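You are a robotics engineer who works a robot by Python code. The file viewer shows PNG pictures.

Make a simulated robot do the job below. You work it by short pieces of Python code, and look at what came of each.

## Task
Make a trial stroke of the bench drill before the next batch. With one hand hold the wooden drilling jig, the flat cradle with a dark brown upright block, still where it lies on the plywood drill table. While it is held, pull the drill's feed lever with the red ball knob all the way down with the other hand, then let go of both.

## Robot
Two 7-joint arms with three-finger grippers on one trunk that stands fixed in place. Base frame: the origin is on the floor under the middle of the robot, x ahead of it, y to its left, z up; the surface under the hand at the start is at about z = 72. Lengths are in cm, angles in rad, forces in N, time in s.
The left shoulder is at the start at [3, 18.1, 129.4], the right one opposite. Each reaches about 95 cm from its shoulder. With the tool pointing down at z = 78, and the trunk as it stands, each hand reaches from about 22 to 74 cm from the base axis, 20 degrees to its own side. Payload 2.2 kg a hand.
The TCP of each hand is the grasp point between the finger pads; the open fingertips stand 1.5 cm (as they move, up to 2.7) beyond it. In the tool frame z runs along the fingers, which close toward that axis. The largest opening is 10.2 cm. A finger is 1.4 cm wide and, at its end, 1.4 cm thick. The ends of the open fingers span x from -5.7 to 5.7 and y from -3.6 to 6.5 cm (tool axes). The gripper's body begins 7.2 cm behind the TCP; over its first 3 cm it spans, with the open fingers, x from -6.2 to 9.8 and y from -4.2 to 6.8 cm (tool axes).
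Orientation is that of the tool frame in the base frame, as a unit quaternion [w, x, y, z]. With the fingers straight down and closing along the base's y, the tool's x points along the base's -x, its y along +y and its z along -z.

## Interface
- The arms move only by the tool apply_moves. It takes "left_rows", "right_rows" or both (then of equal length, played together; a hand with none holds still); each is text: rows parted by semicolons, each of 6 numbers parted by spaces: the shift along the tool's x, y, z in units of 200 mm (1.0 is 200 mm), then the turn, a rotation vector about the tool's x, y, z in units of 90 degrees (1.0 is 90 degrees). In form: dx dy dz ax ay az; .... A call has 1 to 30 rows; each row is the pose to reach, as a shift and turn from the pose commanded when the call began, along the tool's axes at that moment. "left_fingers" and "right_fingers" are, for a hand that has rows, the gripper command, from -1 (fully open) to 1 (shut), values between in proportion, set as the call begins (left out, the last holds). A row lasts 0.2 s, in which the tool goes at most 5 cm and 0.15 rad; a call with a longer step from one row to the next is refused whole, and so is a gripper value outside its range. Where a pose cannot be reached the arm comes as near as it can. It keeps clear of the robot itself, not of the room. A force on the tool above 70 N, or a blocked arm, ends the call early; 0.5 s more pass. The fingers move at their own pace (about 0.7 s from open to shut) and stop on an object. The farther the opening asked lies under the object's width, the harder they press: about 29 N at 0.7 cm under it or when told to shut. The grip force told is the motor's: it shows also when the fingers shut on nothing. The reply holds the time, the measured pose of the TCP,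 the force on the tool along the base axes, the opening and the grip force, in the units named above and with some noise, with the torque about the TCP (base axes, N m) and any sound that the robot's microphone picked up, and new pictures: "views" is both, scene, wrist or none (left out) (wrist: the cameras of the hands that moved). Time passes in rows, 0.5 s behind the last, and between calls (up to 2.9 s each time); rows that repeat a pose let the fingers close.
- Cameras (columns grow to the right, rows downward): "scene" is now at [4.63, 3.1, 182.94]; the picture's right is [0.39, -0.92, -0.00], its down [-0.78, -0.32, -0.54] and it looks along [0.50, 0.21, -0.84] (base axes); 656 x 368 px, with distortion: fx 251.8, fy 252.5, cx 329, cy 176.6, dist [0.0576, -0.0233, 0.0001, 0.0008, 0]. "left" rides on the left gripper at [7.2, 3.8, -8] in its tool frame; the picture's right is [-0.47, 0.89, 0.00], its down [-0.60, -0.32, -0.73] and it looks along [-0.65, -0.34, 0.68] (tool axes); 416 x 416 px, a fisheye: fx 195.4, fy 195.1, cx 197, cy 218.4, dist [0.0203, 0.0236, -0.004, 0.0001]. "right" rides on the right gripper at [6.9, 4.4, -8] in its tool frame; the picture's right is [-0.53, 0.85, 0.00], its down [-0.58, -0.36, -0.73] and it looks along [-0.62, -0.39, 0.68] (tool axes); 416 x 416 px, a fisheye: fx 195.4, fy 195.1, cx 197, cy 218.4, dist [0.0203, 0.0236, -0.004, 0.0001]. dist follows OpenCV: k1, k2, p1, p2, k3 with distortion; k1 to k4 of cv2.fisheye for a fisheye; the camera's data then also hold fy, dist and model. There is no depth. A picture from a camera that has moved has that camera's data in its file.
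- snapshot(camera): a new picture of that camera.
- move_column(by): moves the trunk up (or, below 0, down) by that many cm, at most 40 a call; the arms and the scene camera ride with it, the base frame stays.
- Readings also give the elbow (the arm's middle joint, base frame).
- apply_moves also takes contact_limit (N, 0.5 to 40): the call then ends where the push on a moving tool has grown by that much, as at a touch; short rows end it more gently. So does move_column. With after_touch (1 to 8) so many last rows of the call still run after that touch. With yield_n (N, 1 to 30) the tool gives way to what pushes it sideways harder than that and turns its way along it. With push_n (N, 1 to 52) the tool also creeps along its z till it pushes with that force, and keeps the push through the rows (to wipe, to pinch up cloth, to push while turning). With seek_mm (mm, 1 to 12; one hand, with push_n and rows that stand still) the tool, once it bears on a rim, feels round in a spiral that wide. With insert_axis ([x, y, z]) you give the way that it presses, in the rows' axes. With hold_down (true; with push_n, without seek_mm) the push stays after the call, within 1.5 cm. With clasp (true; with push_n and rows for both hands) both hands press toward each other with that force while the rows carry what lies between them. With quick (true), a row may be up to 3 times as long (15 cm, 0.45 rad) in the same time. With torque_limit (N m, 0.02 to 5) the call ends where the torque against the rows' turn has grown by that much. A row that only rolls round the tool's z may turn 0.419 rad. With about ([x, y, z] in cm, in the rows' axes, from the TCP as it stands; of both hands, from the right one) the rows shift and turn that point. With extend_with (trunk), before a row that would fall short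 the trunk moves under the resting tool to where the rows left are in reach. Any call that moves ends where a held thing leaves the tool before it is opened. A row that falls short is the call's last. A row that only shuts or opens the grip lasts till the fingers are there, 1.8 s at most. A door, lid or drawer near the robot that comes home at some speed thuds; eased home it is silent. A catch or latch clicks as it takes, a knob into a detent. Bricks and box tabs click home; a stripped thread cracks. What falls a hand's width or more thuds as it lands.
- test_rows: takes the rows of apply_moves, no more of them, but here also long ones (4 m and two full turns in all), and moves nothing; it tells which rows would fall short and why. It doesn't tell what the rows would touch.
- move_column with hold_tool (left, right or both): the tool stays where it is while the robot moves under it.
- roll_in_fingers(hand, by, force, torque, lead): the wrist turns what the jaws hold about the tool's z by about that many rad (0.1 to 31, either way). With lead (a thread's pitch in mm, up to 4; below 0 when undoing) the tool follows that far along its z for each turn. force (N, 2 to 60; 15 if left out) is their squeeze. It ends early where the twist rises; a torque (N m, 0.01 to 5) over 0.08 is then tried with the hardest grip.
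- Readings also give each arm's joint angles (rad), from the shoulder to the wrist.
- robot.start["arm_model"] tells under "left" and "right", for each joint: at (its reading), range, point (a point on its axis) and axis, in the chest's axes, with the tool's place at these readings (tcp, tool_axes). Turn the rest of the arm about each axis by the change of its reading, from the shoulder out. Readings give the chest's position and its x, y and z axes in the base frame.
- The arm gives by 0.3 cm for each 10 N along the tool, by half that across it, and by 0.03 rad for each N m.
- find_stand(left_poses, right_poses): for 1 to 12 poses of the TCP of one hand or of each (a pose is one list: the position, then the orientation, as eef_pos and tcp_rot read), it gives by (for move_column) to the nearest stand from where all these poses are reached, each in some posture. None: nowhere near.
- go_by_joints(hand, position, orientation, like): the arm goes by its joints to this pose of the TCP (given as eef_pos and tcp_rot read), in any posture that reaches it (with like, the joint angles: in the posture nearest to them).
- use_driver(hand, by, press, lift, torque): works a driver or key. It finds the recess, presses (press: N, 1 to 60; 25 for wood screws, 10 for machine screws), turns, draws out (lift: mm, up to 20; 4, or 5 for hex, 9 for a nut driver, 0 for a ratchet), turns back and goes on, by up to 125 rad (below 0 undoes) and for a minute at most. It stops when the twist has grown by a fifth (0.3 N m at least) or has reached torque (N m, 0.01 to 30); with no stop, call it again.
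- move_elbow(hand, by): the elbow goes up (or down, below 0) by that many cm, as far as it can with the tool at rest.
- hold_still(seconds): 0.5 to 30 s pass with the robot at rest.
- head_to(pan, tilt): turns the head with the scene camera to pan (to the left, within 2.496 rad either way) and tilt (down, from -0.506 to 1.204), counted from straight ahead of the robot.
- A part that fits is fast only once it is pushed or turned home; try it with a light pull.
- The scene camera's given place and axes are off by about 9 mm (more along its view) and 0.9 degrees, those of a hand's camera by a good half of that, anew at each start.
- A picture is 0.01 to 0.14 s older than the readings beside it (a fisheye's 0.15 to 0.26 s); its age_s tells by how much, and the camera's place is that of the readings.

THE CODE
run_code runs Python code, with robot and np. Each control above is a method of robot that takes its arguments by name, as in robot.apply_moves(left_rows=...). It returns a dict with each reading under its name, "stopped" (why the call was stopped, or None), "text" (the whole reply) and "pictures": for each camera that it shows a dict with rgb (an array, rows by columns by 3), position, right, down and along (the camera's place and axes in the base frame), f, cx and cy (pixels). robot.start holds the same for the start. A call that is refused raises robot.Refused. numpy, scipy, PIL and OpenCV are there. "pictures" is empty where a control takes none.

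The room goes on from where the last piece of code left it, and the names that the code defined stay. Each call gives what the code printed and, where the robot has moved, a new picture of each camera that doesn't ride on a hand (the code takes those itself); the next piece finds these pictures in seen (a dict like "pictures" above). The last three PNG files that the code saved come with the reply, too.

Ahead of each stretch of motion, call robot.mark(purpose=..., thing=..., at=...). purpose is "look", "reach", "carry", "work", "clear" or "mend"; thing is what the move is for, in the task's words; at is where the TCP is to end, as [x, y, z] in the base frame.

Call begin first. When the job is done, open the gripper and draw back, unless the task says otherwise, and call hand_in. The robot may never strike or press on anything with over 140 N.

Request:
begin()

```text
The code runs in /workdir/runs/start0.
t: 0.0
left_eef_pos: [45.75, 31.85, 124.93]
left_tcp_rot: [-0.001, 0.0, 1.0, 0.0]
left_wrist_force: [0.4, -0.6, 0.7]
left_moment: [0.01, 0.01, 0.0]
left_grip_width: 9.98
left_finger_force: 0.1
left_joint angles: [0.148, 0.152, 0.08, 1.852, -0.405, 1.04, 0.056]
left_elbow: [13.89, 31.83, 162.65]
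right_eef_pos: [54.23, -8.23, 134.16]
right_tcp_rot: [-0.001, -0.001, 1.0, 0.0]
right_wrist_force: [0.2, -0.1, 0.7]
right_moment: [0.0, -0.03, 0.0]
right_grip_width: 9.97
right_finger_force: 0.1
right_joint angles: [-0.354, 0.405, 0.147, 1.37, -0.335, 1.358, 0.449]
right_elbow: [22.27, -22.45, 161.08]
trunk travel left (down, up): [-37.8, 16.2]
chest position: [0.45, 0.22, 129.21]
chest axes: [[1.0, 0.0, -0.0029], [0.0, 1.0, -0.0008], [0.0029, 0.0008, 1.0]]
head pan, tilt: [0.396, 0.995]
at 0 s; pictures: scene
```

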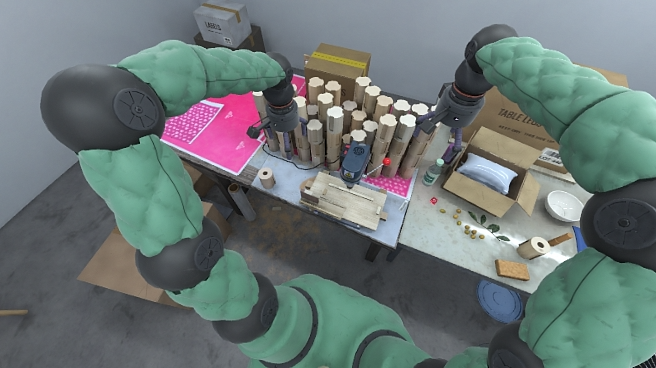

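```python
from PIL import Image
import cv2
print(robot.start.keys())
for k,v in robot.start.items():
    if k not in ('pictures','text'): print(k,v)
def save(p,name,crop=None,s=3):
    im=Image.fromarray(p['rgb'])
    if crop: im=im.crop(crop)
    im=im.resize((int(im.width*s),int(im.height*s)),Image.LANCZOS); im.save(name)
r=robot.snapshot(camera='scene'); S0=r['pictures']['scene']
print({k:v for k,v in S0.items() if k!='rgb'})
save(S0,'s.png',(270,110,450,260),6)
L0=robot.snapshot(camera='left')['pictures']['left']; save(L0,'l.png',s=2.2)
R0=robot.snapshot(camera='right')['pictures']['right']; save(R0,'r.png',s=2.2)
print({k:v for k,v in L0.items() if k!='rgb'})
print({k:v for k,v in R0.items() if k!='rgb'})
```

```text
dict_keys(['stopped', 'text', 't', 'left_eef_pos', 'left_tcp_rot', 'left_wrist_force', 'left_moment', 'left_grip_width', 'left_finger_force', 'left_joint angles', 'left_elbow', 'right_eef_pos', 'right_tcp_rot', 'right_wrist_force', 'right_moment', 'right_grip_width', 'right_finger_force', 'right_joint angles', 'right_elbow', 'trunk travel left (down, up)', 'chest position', 'chest axes', 'head pan, tilt', 'pictures', 'arm_model'])
stopped None
t 0.0
left_eef_pos [45.75, 31.85, 124.93]
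left_tcp_rot [-0.001, 0.0, 1.0, 0.0]
left_wrist_force [0.4, -0.6, 0.7]
left_moment [0.01, 0.01, 0.0]
left_grip_width 9.98
left_finger_force 0.1
left_joint angles [0.148, 0.152, 0.08, 1.852, -0.405, 1.04, 0.056]
left_elbow [13.89, 31.83, 162.65]
right_eef_pos [54.23, -8.23, 134.16]
right_tcp_rot [-0.001, -0.001, 1.0, 0.0]
right_wrist_force [0.2, -0.1, 0.7]
right_moment [0.0, -0.03, 0.0]
right_grip_width 9.97
right_finger_force 0.1
right_joint angles [-0.354, 0.405, 0.147, 1.37, -0.335, 1.358, 0.449]
right_elbow [22.27, -22.45, 161.08]
trunk travel left (down, up) [-37.8, 16.2]
chest position [0.45, 0.22, 129.21]
chest axes [[1.0, 0.0, -0.0029], [0.0, 1.0, -0.0008], [0.0029, 0.0008, 1.0]]
head pan, tilt [0.396, 0.995]
arm_model {'left': {'at': [0.14818, 0.15132, 0.07994, 1.85232, -0.40404, 1.03934, 0.05515], 'range': [[-2.25147, 2.25147], [-1.46608, 2.05949], [-0.45379, 1.65806], [0.03491, 2.56563], [-2.86234, 2.86234], [-2.00713, 2.00713], [-3.00197, 3.00197]], 'point': [[2.67, 12.3, -15.58], [2.63, 18.03, 0.16], [5.37, 24.75, 17.41], [13.23, 31.8, 33.33], [24.61, 32.67, 30.8], [44.9, 31.56, 18.98], [44.93, 31.56, 11.98]], 'axis': [[-0.0027, 0.3422, 0.9396], [-0.1466, 0.9293, -0.3389], [-0.1466, 0.9293, -0.3389], [-0.1466, 0.9293, -0.3389], [-0.8632, 0.0471, 0.5027], [0.0552, 0.9985, 0.0011], [-0.0048, -0.0008, 1.0]], 'slides': [False, False, False, False, False, False, False], 'tcp': [45.01, 31.58, -3.87], 'tool_axes': [[-1.0, 0.0001, -0.0048], [0.0001, 1.0, 0.0008], [0.0048, 0.0008, -1.0]]}, 'right': {'at': [-0.35448, 0.40404, 0.14591, 1.37026, -0.3358, 1.35769, 0.44855], 'range': [[-2.25147, 2.25147], [-1.46608, 2.05949], [-0.45379, 1.65806], [0.03491, 2.56563], [-2.86234, 2.86234], [-2.00713, 2.00713], [-3.00197, 3.00197]], 'point': [[2.67, -12.47, -15.6], [2.63, -18.22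, 0.13], [9.48, -21.74, 17.19], [21.66, -22.29, 31.9], [32.62, -18.41, 33.12], [53.34, -8.45, 28.26], [53.37, -8.44, 21.26]], 'axis': [[0.0027, 0.3436, -0.9391], [-0.348, 0.8807, 0.3213], [-0.348, 0.8807, 0.3213], [-0.348, 0.8807, 0.3213], [0.8818, 0.4239, -0.2069], [-0.4335, 0.9012, -0.0012], [0.0046, 0.001, -1.0]], 'slides': [False, False, False, False, False, False, False], 'tcp': [53.45, -8.43, 5.41], 'tool_axes': [[-1.0, 0.0002, -0.0046], [0.0002, 1.0, 0.0009], [0.0046, 0.001, -1.0]]}}
{'position': array([  4.63,   3.1 , 182.94]), 'right': array([ 3.852e-01, -9.228e-01, -4.000e-04]), 'down': array([-0.7759, -0.3237, -0.5415]), 'along': array([ 0.4996,  0.2089, -0.8407]), 'f': 251.8, 'cx': 329.0, 'cy': 176.6, 'fy': 252.5, 'dist': array([ 0.0576, -0.0233,  0.0001,  0.0008,  0.    ]), 'model': 'radial', 'age_s': 0.022}
{'position': array([ 38.47,  35.78, 132.88]), 'right': array([ 4.659e-01,  8.848e-01, -8.000e-04]), 'down': array([ 0.6045, -0.3176,  0.7306]), 'along': array([ 0.6462, -0.3409, -0.6828]), 'f': 195.4, 'cx': 197.0, 'cy': 218.4, 'fy': 195.1, 'dist': array([ 0.0203,  0.0236, -0.004 ,  0.0001]), 'model': 'fisheye', 'age_s': 0.242}
{'position': array([ 47.54,  -3.69, 142.37]), 'right': array([ 0.5349,  0.8449, -0.0012]), 'down': array([ 0.5769, -0.3643,  0.731 ]), 'along': array([ 0.6172, -0.3917, -0.6824]), 'f': 195.4, 'cx': 197.0, 'cy': 218.4, 'fy': 195.1, 'dist': array([ 0.0203,  0.0236, -0.004 ,  0.0001]), 'model': 'fisheye', 'age_s': 0.178}
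at 0 s; pictures: s.png, l.png, r.png
```

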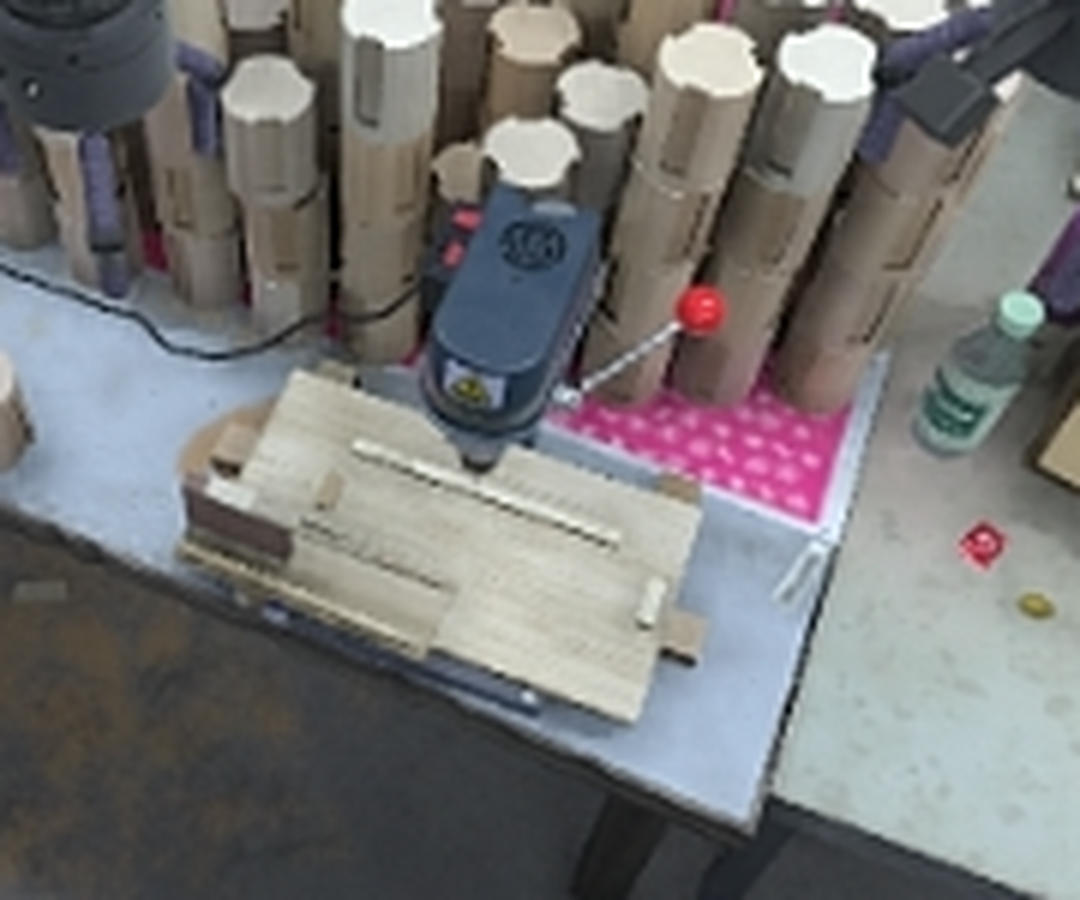

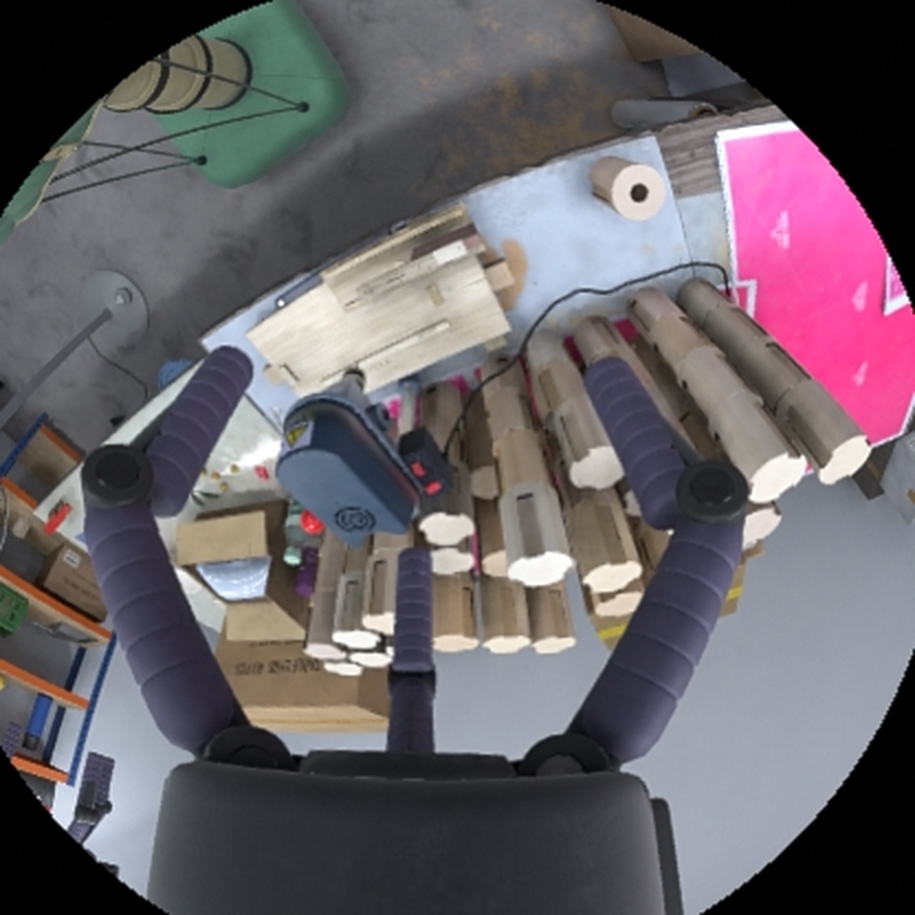

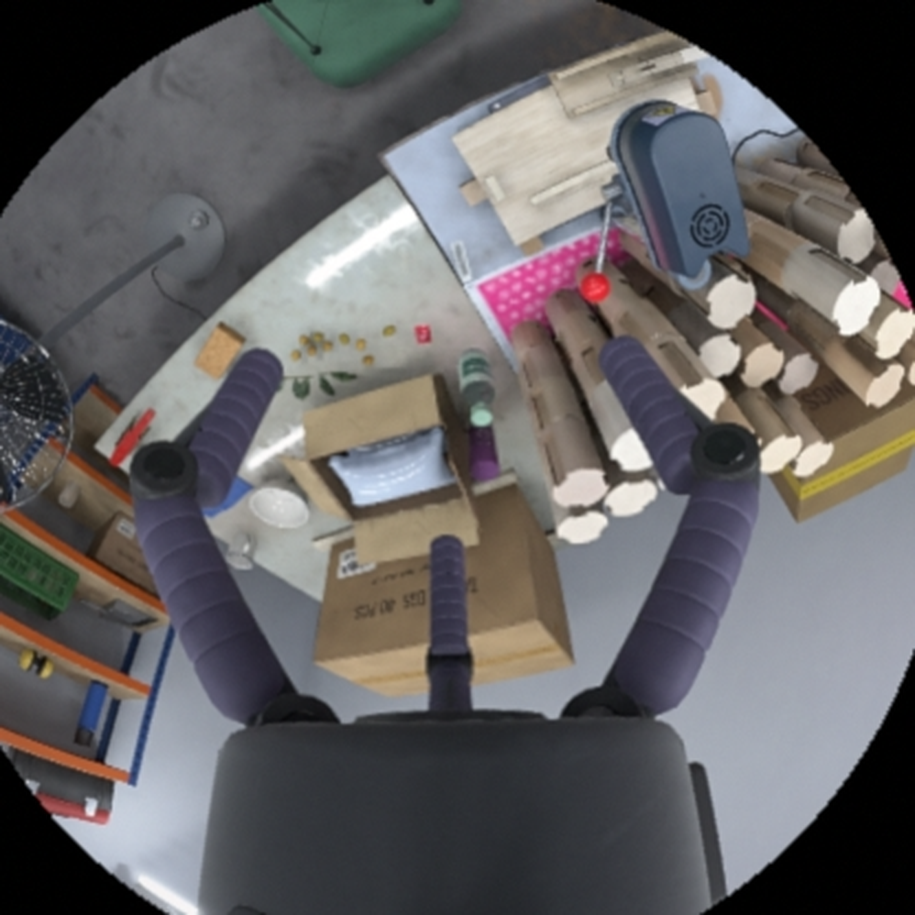

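```python
from scipy.spatial.transform import Rotation as Rot
from PIL import ImageDraw
def K(p): return np.array([[p['f'],0,p['cx']],[0,p['fy'],p['cy']],[0,0,1.]])
def RC(p): return np.stack([p['right'],p['down'],p['along']],1)
def ray(p,uv):
    a=np.array(uv,float).reshape(1,1,2)
    if p['model']=='fisheye': n=cv2.fisheye.undistortPoints(a,K(p),np.array(p['dist'],float))
    else: n=cv2.undistortPoints(a,K(p),np.array(p['dist'],float))
    d=RC(p)@np.array([n[0,0,0],n[0,0,1],1]); return np.array(p['position'],float),d/np.linalg.norm(d)
def proj(p,X):
    X=np.atleast_2d(np.array(X,float)); c=(X-p['position'])@RC(p)
    if p['model']=='fisheye':
        r=np.hypot(c[:,0],c[:,1]); th=np.arctan2(r,c[:,2]); k=p['dist']
        td=th*(1+k[0]*th**2+k[1]*th**4+k[2]*th**6+k[3]*th**8)
        return np.stack([p['cx']+p['f']*td*c[:,0]/r,p['cy']+p['fy']*td*c[:,1]/r],1)
    return cv2.projectPoints(c.reshape(-1,1,3),np.zeros(3),np.zeros(3),K(p),np.array(p['dist'],float))[0][:,0]
def tri(obs):
    A=np.zeros((3,3));b=np.zeros(3);rs=[ray(p,uv) for p,uv in obs]
    for o,d in rs:
        M=np.eye(3)-np.outer(d,d);A+=M;b+=M@o
    X=np.linalg.solve(A,b)
    return X.round(2),[round(float(np.linalg.norm(np.cross(X-o,d))),2) for o,d in rs]
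def onz(p,uv,z):
    o,d=ray(p,uv); return (o+d*(z-o[2])/d[2]).round(2)
def avg(cam,n=8):
    ps=[robot.snapshot(camera=cam)['pictures'][cam] for i in range(n)]
    p=dict(ps[-1]); p['rgb']=np.mean([q['rgb'].astype(float) for q in ps],0).round().astype(np.uint8)
    for k in ('position','right','down','along'): p[k]=np.mean([q[k] for q in ps],0)
    return p
def grid(p,name,crop,s,step=10,pts=None):
    im=Image.fromarray(p['rgb']).crop(crop); im=im.resize((im.width*s,im.height*s),Image.BICUBIC)
    d=ImageDraw.Draw(im)
    for u in range((crop[0]//step+1)*step,crop[2],step):
        x=(u-crop[0]+.5)*s; d.line([(x,0),(x,8)],fill=(255,255,0)); d.text((x-8,10),str(u),fill=(255,255,0))
        for v in range((crop[1]//step+1)*step,crop[3],step):
            y=(v-crop[1]+.5)*s; d.ellipse([x-1,y-1,x+1,y+1],fill=(0,255,255))
    for v in range((crop[1]//step+1)*step,crop[3],step):
        y=(v-crop[1]+.5)*s; d.line([(0,y),(8,y)],fill=(255,255,0)); d.text((10,y-5),str(v),fill=(255,255,0))
    if pts is not None:
        for u,v in proj(p,pts):
            x=(u-crop[0]+.5)*s;y=(v-crop[1]+.5)*s; d.ellipse([x-3,y-3,x+3,y+3],outline=(0,255,0))
    im.save(name)
S0=avg('scene');L0=avg('left');R0=avg('right')
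grid(S0,'s.png',(290,135,410,240),9)
grid(L0,'l.png',(105,80,245,255),7)
grid(R0,'r.png',(195,5,355,150),7)
print(robot.snapshot(camera='scene')['text'])
```

```text
taken
at 0 s; pictures: s.png, l.png, r.png
```

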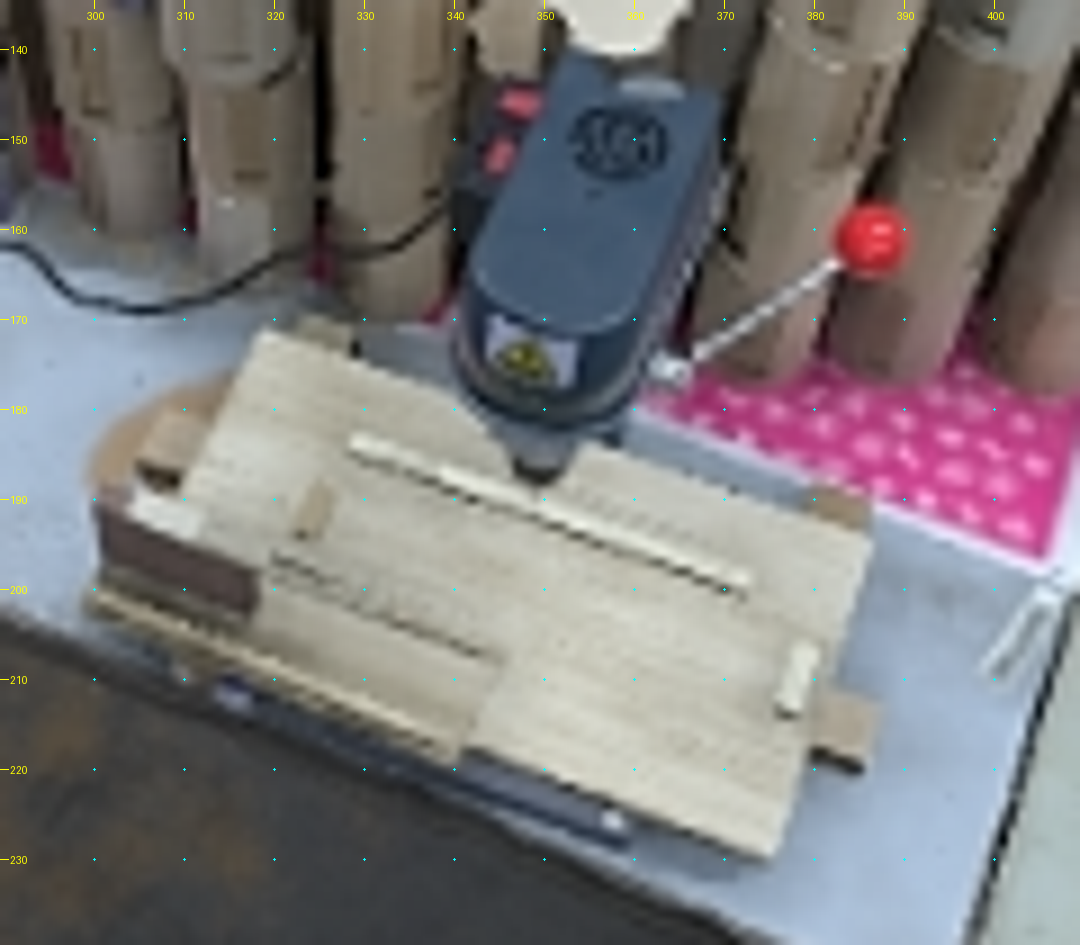

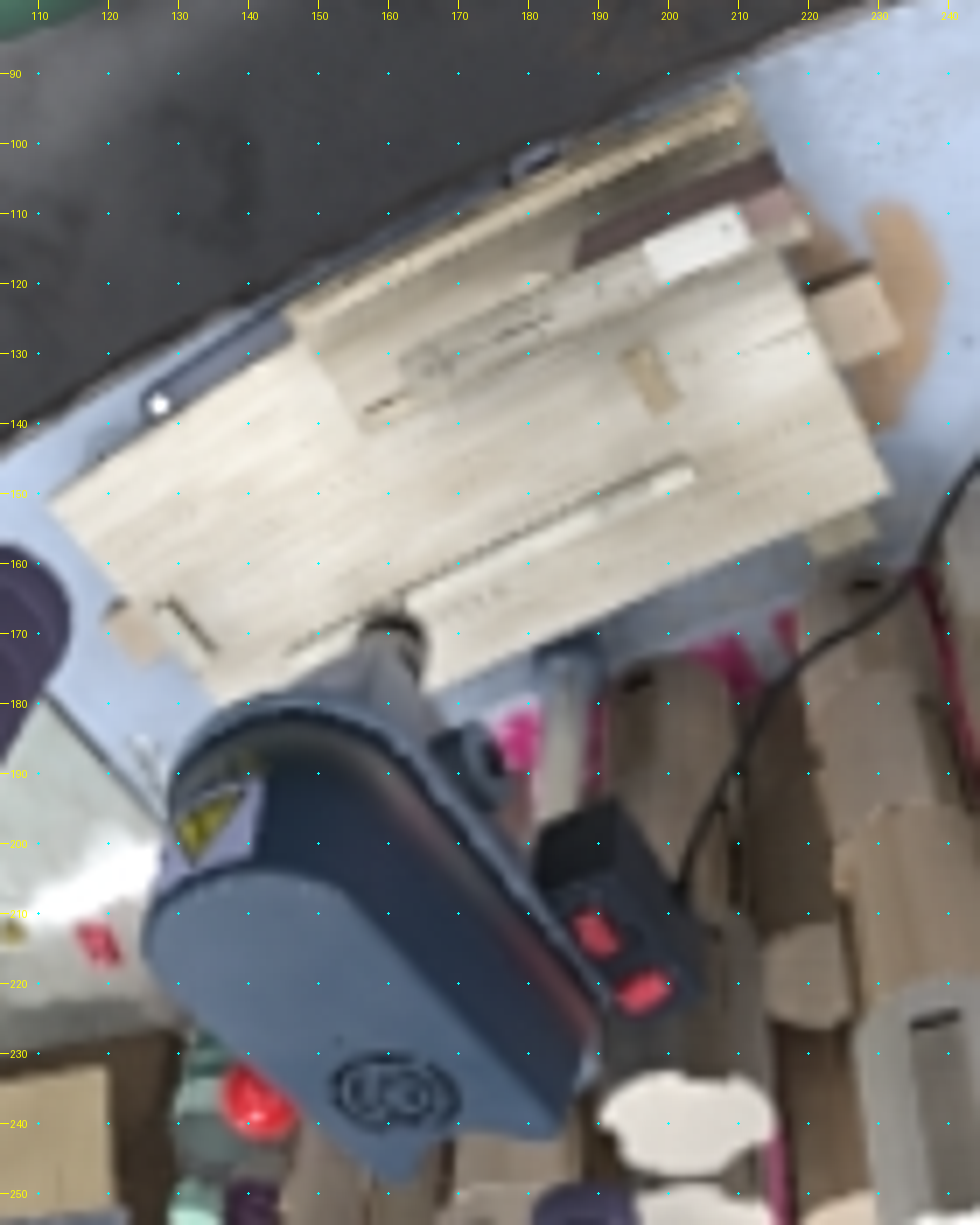

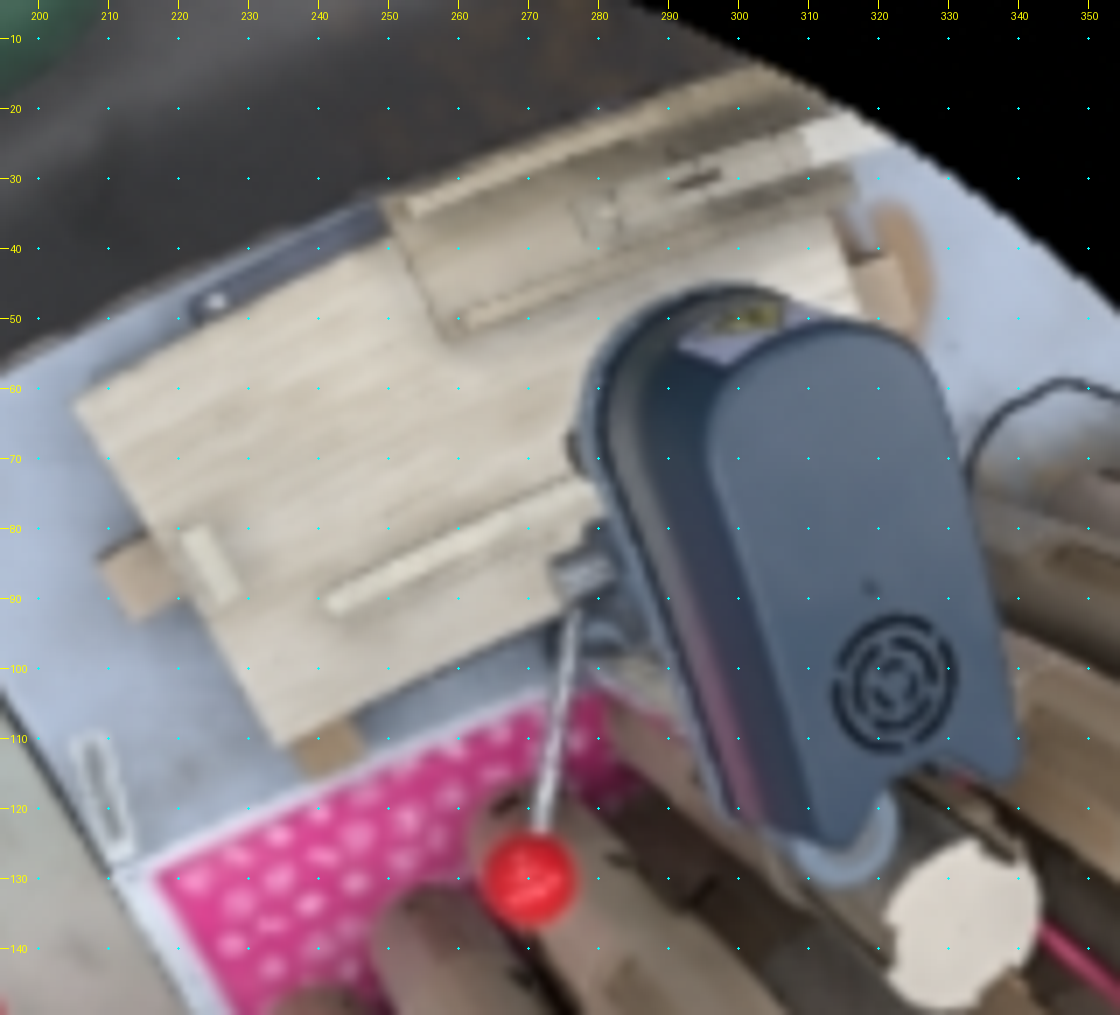

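```python
P={
'knob':[(S0,(386.3,161.2)),(L0,(141.8,236.6)),(R0,(270.2,130.2))],
'hub':[(S0,(364,175.5)),(R0,(277.5,86.5))],
'vent':[(S0,(358.2,150.3)),(L0,(161,235.5)),(R0,(322.3,102.2))],
'tab_nr':[(S0,(375.3,229.8)),(L0,(111.5,151.5)),(R0,(205,62.3))],
'tab_fr':[(S0,(386.5,194.7)),(R0,(234.5,111.3))],
'tab_fl':[(S0,(318.5,171.3)),(L0,(232,149.8))],
'bolt':[(S0,(357.5,225.7)),(L0,(127.3,137.3)),(R0,(225.3,47.5))],
'fence_l':[(S0,(328.5,183.5)),(L0,(203.3,147.5))],
'fence_r':[(S0,(373,199.3)),(R0,(241.3,91.3))],
'stop_r':[(S0,(378.2,209.7)),(R0,(224.5,85.3))],
'stop_l':[(S0,(324.3,191.3)),(L0,(197.3,133.6))],
'jig_nr':[(S0,(340.3,219.3)),(L0,(145,124)),(R0,(249,33))],
'jig_fr':[(S0,(346,207.5)),(L0,(155.8,141.5)),(R0,(259,53))],
'jig_nl':[(S0,(298.8,201.5)),(L0,(210.5,92))],
'white':[(S0,(308.3,191.5)),(L0,(204.2,114.2)),(R0,(316,24))],
'warn':[(S0,(347.8,174.6)),(L0,(134,197.5)),(R0,(301.5,50))],
'die':[(S0,(433.8,200.5)),(L0,(118.5,214.5)),(R0,(191.8,151.3))],
'sw1':[(S0,(345,151.8)),(L0,(189.7,213))],
'sw2':[(S0,(347,145.8)),(L0,(196.3,221.3))],
}
for k,v in P.items(): print(k,*tri(v))
print(tri(P['knob'][1:]))
```

```text
knob [ 68.61   3.4  101.16] [1.67, 0.64, 1.4]
hub [63.9  10.84 92.39] [1.29, 1.29]
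vent [ 64.34  14.35 107.48] [1.79, 0.85, 1.29]
tab_nr [50.08 -1.64 76.99] [1.66, 0.57, 1.5]
tab_fr [71.12 -1.41 72.54] [1.5, 1.5]
tab_fl [63.65 32.98 85.42] [0.22, 0.22]
bolt [49.19  6.02 76.16] [1.85, 0.61, 1.53]
fence_l [59.91 26.28 84.57] [0.32, 0.32]
fence_r [65.8   4.02 72.73] [1.49, 1.49]
stop_r [6.079e+01 2.000e-02 7.426e+01] [1.54, 1.54]
stop_l [55.87 26.61 83.7 ] [0.33, 0.33]
jig_nr [48.46 14.08 77.34] [1.82, 0.69, 1.4]
jig_fr [54.94 13.77 77.61] [1.79, 0.79, 1.38]
jig_nl [47.26 34.81 83.32] [0.69, 0.69]
white [52.72 31.43 83.45] [1.88, 1.04, 1.16]
warn [ 54.23  14.6  105.13] [1.74, 0.74, 1.35]
die [ 74.78 -22.31  76.06] [1.24, 0.66, 1.41]
sw1 [ 63.62  21.06 104.73] [0.49, 0.49]
sw2 [ 66.35  21.25 105.07] [0.6, 0.6]
(array([ 69.27,   2.11, 100.12]), [0.3, 0.3])
at 0 s; pictures: none, as the robot has not moved
```

```python
from scipy.optimize import least_squares
S0['cam']='scene';L0['cam']='left';R0['cam']='right'
CAMS=['scene','left','right']
def corr(p,c):
    q=dict(p); R=RC(p); 
    U,_,Vt=np.linalg.svd(R); R=U@Vt
    q['position']=np.array(p['position'])+R@c[:3]; R2=R@Rot.from_rotvec(c[3:]).as_matrix()
    q['right'],q['down'],q['along']=R2.T; return q
def bundle(P,extra=None,sig=0.6):
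    names=list(P); X0=np.array([tri(P[k])[0] for k in names])
    sp=np.array([[.6,.6,.9,.012,.012,.012],[.35,.35,.5,.007,.007,.007],[.35,.35,.5,.007,.007,.007]])
    def f(x):
        C=x[:18].reshape(3,6); X=x[18:].reshape(-1,3); r=[(C/sp).ravel()]
        cache={}
        for k,Xk in zip(names,X):
            for p,uv in P[k]:
                if id(p) not in cache: cache[id(p)]=corr(p,C[CAMS.index(p['cam'])])
                r.append((proj(cache[id(p)],Xk)[0]-uv)/sig)
        if extra: r.append(np.array(extra(dict(zip(names,X)))))
        return np.concatenate(r)
    s=least_squares(f,np.r_[np.zeros(18),X0.ravel()],loss='soft_l1',f_scale=2,x_scale=np.r_[sp.ravel(),np.ones(X0.size)])
    C=s.x[:18].reshape(3,6); X=dict(zip(names,s.x[18:].reshape(-1,3)))
    print(np.round(C,3))
    for k in names: print(k,X[k].round(2),[np.round(proj(corr(p,C[CAMS.index(p['cam'])]),X[k])[0]-uv,1).tolist() for p,uv in P[k]])
    return C,X
def ex(X): return [(X['tab_nr'][2]-X['tab_fr'][2])/.1,(X['tab_nr'][2]-X['tab_fl'][2])/.1,(X['fence_l'][2]-X['fence_r'][2])/.1]
C,X=bundle(P,ex)
```

```text
[[ 0.696  0.58   0.125 -0.006  0.018  0.004]
 [ 0.215  0.091  0.055 -0.     0.003  0.   ]
 [ 0.02  -0.057 -0.335  0.001 -0.003 -0.004]]
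knob [69.32  2.27 99.96] [[-0.1, -0.1], [-0.0, -0.0], [-0.0, 0.0]]
hub [61.62  8.65 96.36] [[0.2, 0.2], [0.2, 0.0]]
vent [ 64.67  13.46 106.82] [[-0.0, 0.3], [0.1, 0.2], [-0.0, -0.0]]
tab_nr [50.34 -3.02 75.03] [[0.1, 0.0], [0.0, 0.0], [0.0, -0.0]]
tab_fr [69.56 -3.   75.03] [[-0.1, -0.2], [-0.1, -0.1]]
tab_fl [69.64 32.67 75.04] [[0.3, -0.3], [-0.0, -0.3]]
bolt [49.41  4.83 74.4 ] [[0.3, 0.1], [-0.1, -0.1], [0.2, 0.0]]
fence_l [64.19 24.88 76.22] [[0.4, -0.3], [0.0, -0.3]]
fence_r [64.02  2.22 76.21] [[0.1, -0.2], [0.0, -0.1]]
stop_r [59.78 -1.57 75.95] [[0.2, 0.1], [0.1, -0.0]]
stop_l [59.29 25.3  75.91] [[0.0, -0.0], [-0.0, -0.0]]
jig_nr [48.62 13.11 75.88] [[-0.1, 0.2], [-0.2, -0.0], [0.2, 0.2]]
jig_fr [55.27 12.81 76.17] [[-0.2, -0.5], [0.2, 0.1], [-0.5, -0.2]]
jig_nl [49.59 34.45 75.76] [[-0.3, 0.2], [-0.0, 0.2]]
white [52.84 30.65 82.73] [[-0.4, 0.1], [0.1, 0.3], [-0.2, -0.1]]
warn [ 54.44  13.65 104.47] [[0.4, 0.1], [-0.1, -0.2], [0.2, 0.0]]
die [ 76.46 -24.97  72.67] [[-0.4, 0.0], [-0.0, -0.0], [-0.2, 0.3]]
sw1 [ 66.98  19.2  100.48] [[-0.0, 0.1], [0.0, 0.1]]
sw2 [ 69.93  19.41 100.87] [[-0.0, 0.2], [0.1, 0.1]]
at 0 s; pictures: none, as the robot has not moved
```

```python
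S=corr(S0,C[0]);L=corr(L0,C[1]);R=corr(R0,C[2])
grid(S,'s.png',(335,85,485,215),7)
grid(R,'r.png',(170,90,380,260),5)
def ony(p,uv,y):
    o,d=ray(p,uv); return (o+d*(y-o[1])/d[1]).round(2)
for y in (16,17,18): print(ony(L,(172,189),y))
def plane(p,a,b): n=np.cross(ray(p,a)[1],ray(p,b)[1]); return n/np.linalg.norm(n)
n1=plane(S,(366.5,174.4),(386.3,161.2)); n2=plane(R,(276.6,93),(270.2,130.2))
d=np.cross(n1,n2); print(np.linalg.norm(d),d/np.linalg.norm(d))
grid(L,'l.png',(135,82,240,160),10)
```

```text
[63.05 16.   93.79]
[61.83 17.   95.75]
[60.6  18.   97.71]
0.017077644375547023 [-0.70058728  0.60223602 -0.38273913]
at 0 s; pictures: s.png, r.png, l.png
```

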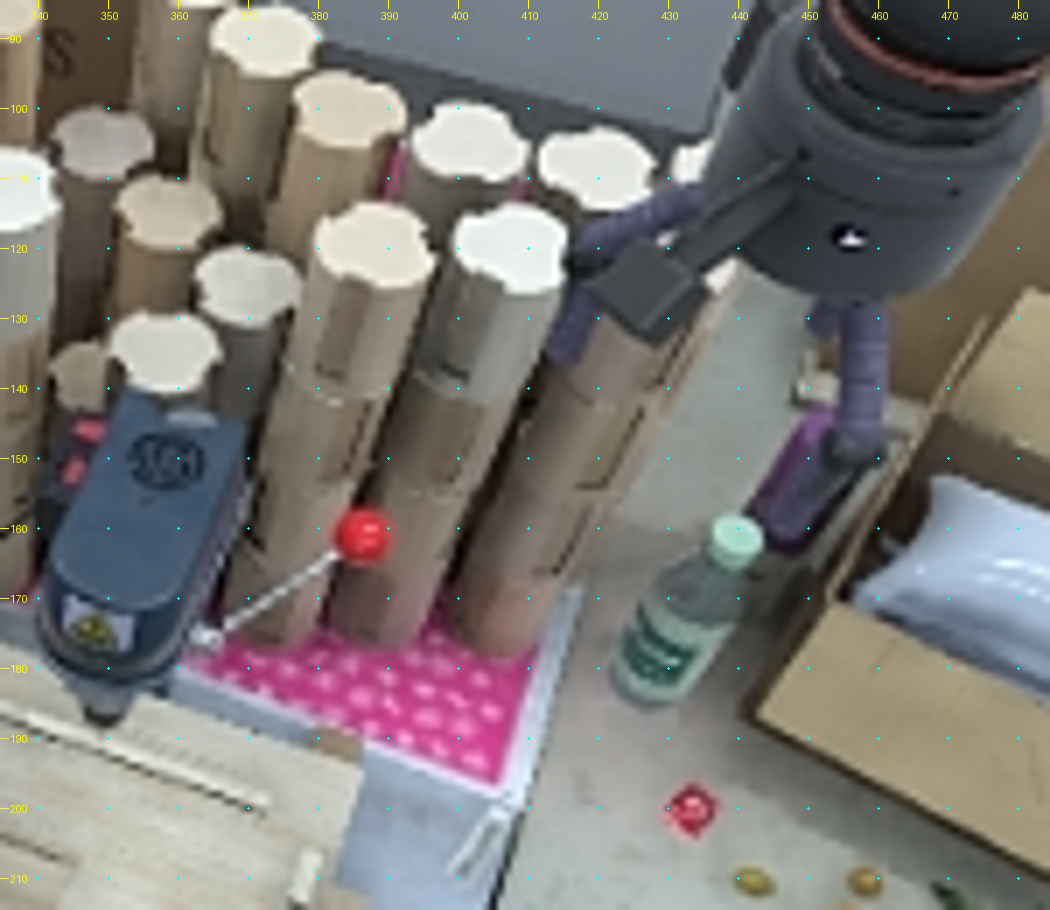

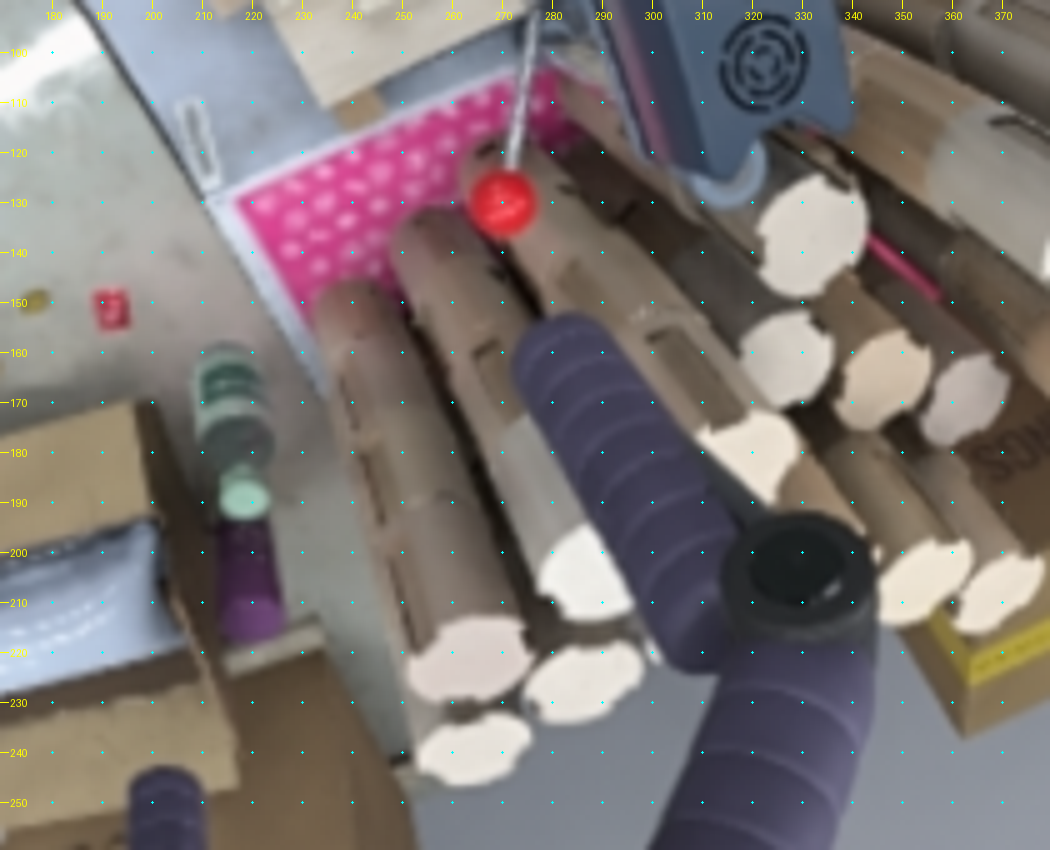

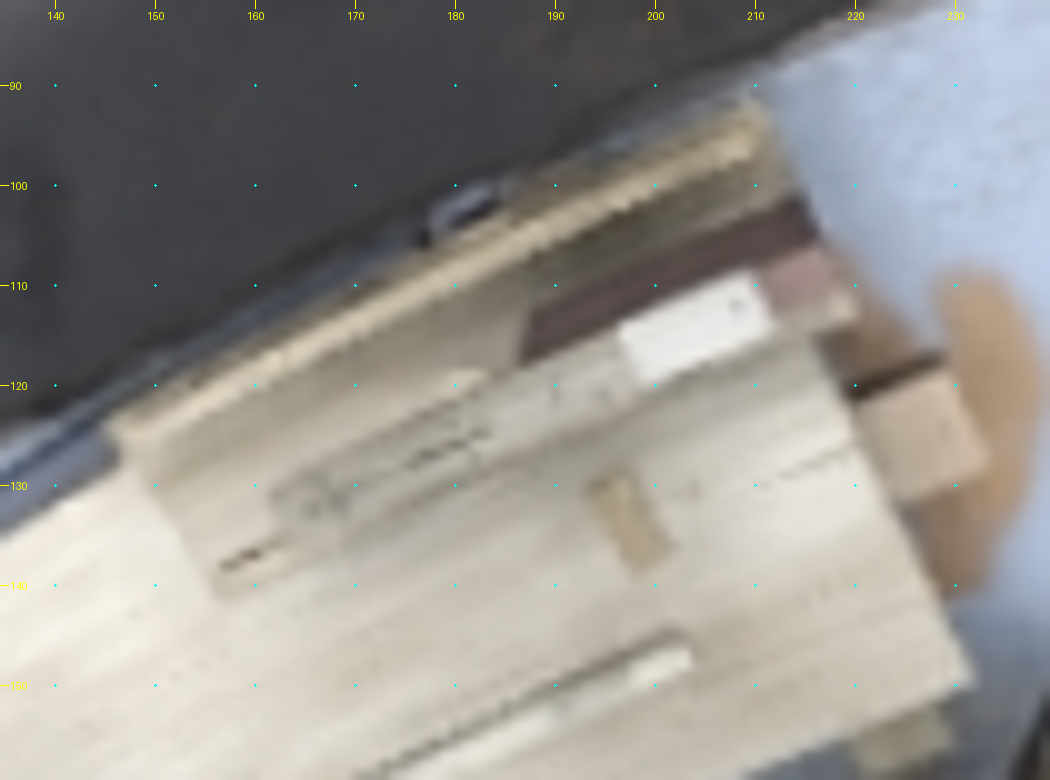

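```python
print('stackA',tri([(S,(388,119.5)),(R,(319,181))]))
print('stackB',tri([(S,(407.5,120)),(R,(288,204))]))
print('stack behind drill',tri([(S,(358,134.8)),(R,(332,136.7))]))
print('bottle',tri([(S,(439.7,161.3)),(R,(218.3,189.3))]))
print('stackC',onz(R,(263.3,221.3),112))
print('box',tri([(S,(442.5,186.8)),(R,(196.5,170))]))
print('chuck',tri([(S,(349.3,186.5)),(L,(160.5,171))]))
for nm,uv in dict(a=(216,106),b=(220.3,113),c=(209.3,108.3),d=(212,114.3),e=(196.3,114.3),f=(198.5,120.3),g=(161,130.5),h=(164.3,137),i=(186,118)).items(): print(nm,onz(L,uv,82.7))
for nm,uv in dict(a=(214.8,101),b=(187.3,112.5),c=(209.7,91.3),d=(145,124.5),e=(156.5,141.8)).items(): print(nm,onz(L,uv,75.8))
for nm,uv in dict(a=(301,196.8),b=(317.3,203.3)).items(): print(nm,onz(S,uv,75.8))
for nm,uv in dict(a=(300,190.7),b=(318,198)).items(): print(nm,onz(S,uv,82.4))
print('bush',tri([(L,(166.5,131.5)),(R,(280.5,35))]))
def ortho(p,z,x0,x1,y0,y1,s=30):
    xs=np.arange(x1,x0,-1/s); ys=np.arange(y1,y0,-1/s); XX,YY=np.meshgrid(xs,ys,indexing='ij')
    uv=proj(p,np.stack([XX.ravel(),YY.ravel(),np.full(XX.size,z)],1)).reshape(*XX.shape,2).astype(np.float32)
    im=Image.fromarray(cv2.remap(p['rgb'],uv[...,0],uv[...,1],cv2.INTER_CUBIC)); d=ImageDraw.Draw(im)
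    for x in range(int(x0)+1,int(x1)+1):
        if x%2==0: d.text((2,(x1-x)*s-5),str(x),fill=(255,255,0))
        for y in range(int(y0)+1,int(y1)+1):
            if x%2==0 and y%2==0: d.ellipse([(y1-y)*s-1,(x1-x)*s-1,(y1-y)*s+1,(x1-x)*s+1],fill=(0,255,255))
    for y in range(int(y0)+1,int(y1)+1):
        if y%2==0: d.text(((y1-y)*s-5,2),str(y),fill=(255,255,0))
    return im
```

```text
stackA (array([ 77.81,   6.75, 113.15]), [0.23, 0.23])
stackB (array([ 91.66,  -0.46, 103.12]), [0.02, 0.02])
stack behind drill (array([ 77.58,  17.11, 100.7 ]), [0.06, 0.06])
bottle (array([ 86.49, -20.  ,  89.56]), [0.06, 0.06])
stackC [ 84.11  -8.13 112.  ]
box (array([ 82.42, -26.48,  77.37]), [0.09, 0.09])
chuck (array([59.74, 13.58, 87.71]), [0.15, 0.15])
a [52.09 34.3  82.7 ]
b [54.27 34.49 82.7 ]
c [51.91 32.53 82.7 ]
d [53.67 32.44 82.7 ]
e [51.86 28.88 82.7 ]
f [53.59 28.61 82.7 ]
g [51.29 18.52 82.7 ]
h [53.38 18.24 82.7 ]
i [51.51 26.08 82.7 ]
a [52.43 34.42 75.8 ]
b [51.96 25.89 75.8 ]
c [49.25 34.38 75.8 ]
d [48.8  13.02 75.8 ]
e [55.54 12.76 75.8 ]
a [52.37 34.46 75.8 ]
b [52.16 25.91 75.8 ]
a [52.05 34.22 82.4 ]
b [51.73 25.2  82.4 ]
bush (array([52.43, 19.45, 82.11]), [0.03, 0.03])
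at 0 s; pictures: none, as the robot has not moved
```

```python
for uv in [(372,177),(386,177.5),(404,179),(331,170),(316,166),(304,161)]: print(onz(S,uv,72.3))
for uv in [(267,117),(253,131.5),(237.5,146)]: print(onz(R,uv,72.3))
def q2R(q): return Rot.from_quat([q[1],q[2],q[3],q[0]])
def R2q(r): q=r.as_quat(); return [float(q[3]),float(q[0]),float(q[1]),float(q[2])]
def frame(z,yh):
    z=np.array(z,float);z/=np.linalg.norm(z); y=np.array(yh,float);y-=z*(y@z);y/=np.linalg.norm(y)
    return Rot.from_matrix(np.stack([np.cross(y,z),y,z],1))
AM=robot.start['arm_model']; CH=np.array(robot.start['chest position']); CA=np.array(robot.start['chest axes']).T
def fk(h,q,ch=None):
    ch=CH if ch is None else ch
    m=AM[h]; Rm=np.eye(3); t=np.zeros(3); pts=[]
    for i in range(7):
        p=np.array(m['point'][i]);a=np.array(m['axis'][i]);a=a/np.linalg.norm(a)
        pts.append(Rm@p+t)
        Ri=Rot.from_rotvec(a*(q[i]-m['at'][i])).as_matrix()
        t=t+Rm@(p-Ri@p); Rm=Rm@Ri
    tcp=Rm@np.array(m['tcp'])+t; ax=Rm@np.array(m['tool_axes']).T
    return ch+CA@tcp,CA@ax,ch+np.array(pts)@CA.T
def ik(h,pos,rot,q0,ch=None):
    rg=np.array(AM[h]['range']); q0=np.clip(q0,rg[:,0]+.02,rg[:,1]-.02)
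    def f(q):
        p,Rm,_=fk(h,q,ch); return np.r_[p-pos,30*Rot.from_matrix(Rm@rot.as_matrix().T).as_rotvec(),.3*(q-q0)]
    s=least_squares(f,q0,bounds=(rg[:,0]+.01,rg[:,1]-.01)); return s.x,np.linalg.norm(s.fun[:6])
print(fk('right',robot.start['right_joint angles']))
print(fk('left',robot.start['left_joint angles']))
```

```text
[78.37  6.44 72.3 ]
[80.83 -0.34 72.3 ]
[83.46 -9.13 72.3 ]
[74.32 27.71 72.3 ]
[73.65 36.04 72.3 ]
[74.18 43.32 72.3 ]
[78.04  6.91 72.3 ]
[81.02 -0.28 72.3 ]
[83.76 -8.29 72.3 ]
(array([ 53.89918811,  -8.18755474, 134.3784062 ]), array([[-1.00001435e+00,  6.96567672e-04, -6.60002954e-04],
       [ 6.90080138e-04,  1.00000050e+00,  1.49495106e-04],
       [ 6.59906209e-04,  4.81165790e-05, -1.00001538e+00]]), array([[  3.07476   , -12.26248   , 113.612233  ],
       [  3.0803794 , -17.99989836, 129.34694814],
       [  9.9965722 , -21.50155812, 146.38408642],
       [ 22.2482392 , -22.02681303, 161.0354665 ],
       [ 33.21333796, -18.14373931, 162.1990723 ],
       [ 53.90938198,  -8.1881173 , 157.22878084],
       [ 53.90256211,  -8.18407074, 150.22868223]]))
(array([ 45.44786044,  31.80347974, 125.16581833]), array([[-1.00001527e+00,  4.89986552e-05,  9.58596887e-04],
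       [ 4.36062171e-05,  1.00000032e+00,  8.00776412e-04],
       [-9.58640421e-04,  8.00335674e-04, -1.00001558e+00]]), array([[  3.074818  ,  12.507536  , 113.612417  ],
       [  3.08046358,  18.25012712, 129.34794932],
       [  5.88300545,  24.98453807, 146.5823579 ],
       [ 13.80208307,  32.04568419, 162.46820152],
       [ 25.17417317,  32.90995808, 159.90071431],
       [ 45.42564135,  31.78345892, 148.01617568],
       [ 45.42874709,  31.78346721, 141.01608041]]))
at 0 s; pictures: none, as the robot has not moved
```

```python
np.set_printoptions(precision=2,suppress=True,linewidth=160)
HUB=np.array([61.6,8.65,96.3]); KN=np.array([69.3,2.3,100.0]); AX=np.array([0,-1.,0])
def grasp_frame(al,phi,KN=KN,HUB=HUB):
    al,phi=np.radians([al,phi]); z=np.array([np.sin(al)*np.sin(phi),np.cos(al),-np.sin(al)*np.cos(phi)])
    rod=HUB-KN
    return frame(z,rod)*Rot.from_rotvec([0,0,np.radians(60)])
for al,phi in [(15,20),(25,10),(25,30),(35,10)]:
    G=grasp_frame(al,phi); q=np.array(robot.start['right_joint angles'])
    print(al,phi,'rod in tool',G.inv().apply((HUB-KN)/np.linalg.norm(HUB-KN)))
    R0r=q2R(robot.start['right_tcp_rot']); p0=np.array(robot.start['right_eef_pos']); pre=KN-G.apply([0,0,9])
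    for s in np.linspace(0,1,11)[1:]:
        q,e=ik('right',p0+(pre-p0)*s,R0r*Rot.from_rotvec((R0r.inv()*G).as_rotvec()*s),q)
    print(' pre',q,round(e,2),fk('right',q)[2][3])
    for th in range(0,181,10):
        Q=Rot.from_rotvec(AX*np.radians(th)); q,e=ik('right',HUB+Q.apply(KN-HUB),Q*G,q)
        if th%30==0: print(' ',th,q,round(e,2),fk('right',q)[2][3],fk('right',q)[2][5])
```

```text
15 20 rod in tool [0.69 0.4  0.6 ]
 pre [ 0.27  1.27  0.25  0.74  1.01  1.31 -1.49] 0.0 [ 38.55 -27.94 128.46]
  0 [ 0.15  1.38  0.25  0.68  1.08  1.21 -1.49] 0.0 [ 39.5  -22.8  126.25] [ 67.27 -19.77 105.55]
  30 [ 0.16  1.08  0.51  0.88  1.29  1.14 -2.22] 0.0 [ 37.79 -24.69 131.72] [ 61.88 -19.77 107.15]
  60 [ 0.18  0.91  0.73  0.96  1.45  1.19 -2.91] 0.0 [ 35.75 -25.73 133.15] [ 56.42 -19.77 105.84]
  90 [ 0.2   0.78  1.48  0.04  1.33  1.36 -2.99] 5.15 [ 27.7  -22.24 126.04] [ 55.19 -20.59 104.83]
  120 [ 0.22  2.05 -0.13  0.04  1.31  1.79 -2.99] 16.89 [ 35.15 -18.35 109.34] [ 67.66 -21.8   97.52]
  150 [ 0.2   2.05 -0.23  0.04  1.26  1.85 -2.99] 28.65 [ 36.23 -18.55 111.14] [ 69.72 -22.78 102.84]
  180 [ 0.17  2.05 -0.34  0.04  1.21  1.89 -2.99] 42.04 [ 37.23 -18.25 113.3 ] [ 71.42 -22.75 108.88]
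25 10 rod in tool [0.67 0.39 0.63]
 pre [ 0.21  1.15  0.26  0.85  0.88  1.17 -1.27] 0.0 [ 38.49 -27.41 133.2 ]
  0 [ 0.11  1.29  0.25  0.77  0.94  1.08 -1.26] 0.0 [ 39.67 -22.49 129.77] [ 67.61 -18.41 109.51]
  30 [ 0.12  0.94  0.58  0.99  1.3   0.92 -2.09] 0.0 [ 36.86 -24.59 135.75] [ 60.2  -18.41 110.75]
  60 [ 0.15  0.75  0.86  1.05  1.61  1.02 -2.89] 0.0 [ 34.03 -25.55 136.24] [ 53.17 -18.41 108.11]
  90 [ 0.21  0.68  1.65  0.04  1.49  1.24 -2.99] 3.94 [ 25.35 -22.02 126.68] [ 51.47 -19.56 103.87]
  120 [ 0.22  0.81  1.43  0.04  1.32  1.4  -2.99] 18.13 [ 28.32 -22.73 125.83] [ 56.23 -21.82 105.13]
  150 [ 0.25  2.05 -0.12  0.04  1.41  1.85 -2.99] 26.78 [ 34.88 -19.33 108.95] [ 67.11 -23.76  96.72]
  180 [ 0.26  2.05 -0.21  0.04  1.46  1.98 -2.99] 39.21 [ 35.64 -20.07 110.21] [ 68.58 -25.74 100.64]
25 30 rod in tool [0.74 0.43 0.52]
 pre [ 0.23  1.    0.43  0.96  1.06  1.04 -1.49] 0.0 [ 36.93 -28.63 135.05]
  0 [ 0.12  1.17  0.4   0.84  1.13  0.97 -1.47] 0.0 [ 38.74 -23.37 131.22] [ 64.46 -18.41 108.36]
  30 [ 0.14  0.91  0.71  0.95  1.49  0.97 -2.27] 0.0 [ 36.04 -24.7  134.34] [ 58.05 -18.41 108.18]
  60 [ 0.18  0.8   0.93  0.94  1.68  1.16 -2.96] 0.0 [ 33.93 -25.28 133.32] [ 52.58 -18.41 104.81]
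  90 [ 0.22  0.79  1.55  0.04  1.52  1.38 -2.99] 5.43 [ 26.63 -22.15 125.07] [ 52.49 -19.97 101.94]
  120 [ 0.25  2.05 -0.02  0.04  1.48  1.82 -2.99] 15.95 [ 33.87 -18.35 107.63] [ 65.02 -21.2   92.48]
  150 [ 0.25  2.05 -0.12  0.04  1.46  1.95 -2.99] 26.72 [ 34.91 -19.14 108.99] [ 67.18 -23.39  96.78]
  180 [ 0.22  2.05 -0.22  0.04  1.45  2.   -2.99] 39.62 [ 36.02 -19.21 110.79] [ 69.3  -24.08 102.02]
35 10 rod in tool [0.68 0.4  0.61]
 pre [ 0.15  1.02  0.29  0.97  0.77  1.   -1.05] 0.0 [ 37.73 -26.57 137.87]
  0 [ 0.06  1.19  0.28  0.86  0.82  0.92 -1.04] 0.0 [ 39.4  -21.94 133.28] [ 67.01 -16.42 112.91]
  30 [ 0.07  0.79  0.71  1.04  1.37  0.72 -1.99] 0.0 [ 35.24 -23.86 138.6 ] [ 57.99 -16.42 113.39]
  60 [ 0.11  0.57  1.11  1.    1.83  0.9  -2.87] 0.0 [ 31.23 -24.42 137.49] [ 49.92 -16.42 109.29]
  90 [ 0.21  0.75  1.65  0.04  1.67  1.22 -2.99] 4.79 [ 25.24 -21.48 125.35] [ 49.94 -18.16 101.12]
  120 [ 0.26  0.83  1.5   0.04  1.51  1.43 -2.99] 17.05 [ 27.06 -22.95 124.4 ] [ 52.95 -21.79 101.24]
  150 [ 0.29  2.05  0.    0.04  1.59  1.89 -2.99] 24.59 [ 33.25 -19.37 106.89] [ 63.74 -23.12  90.62]
  180 [ 0.29  2.05 -0.08  0.04  1.64  2.   -2.99] 35.87 [ 34.13 -19.9  107.95] [ 65.6  -24.64  93.98]
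at 0 s; pictures: none, as the robot has not moved
```

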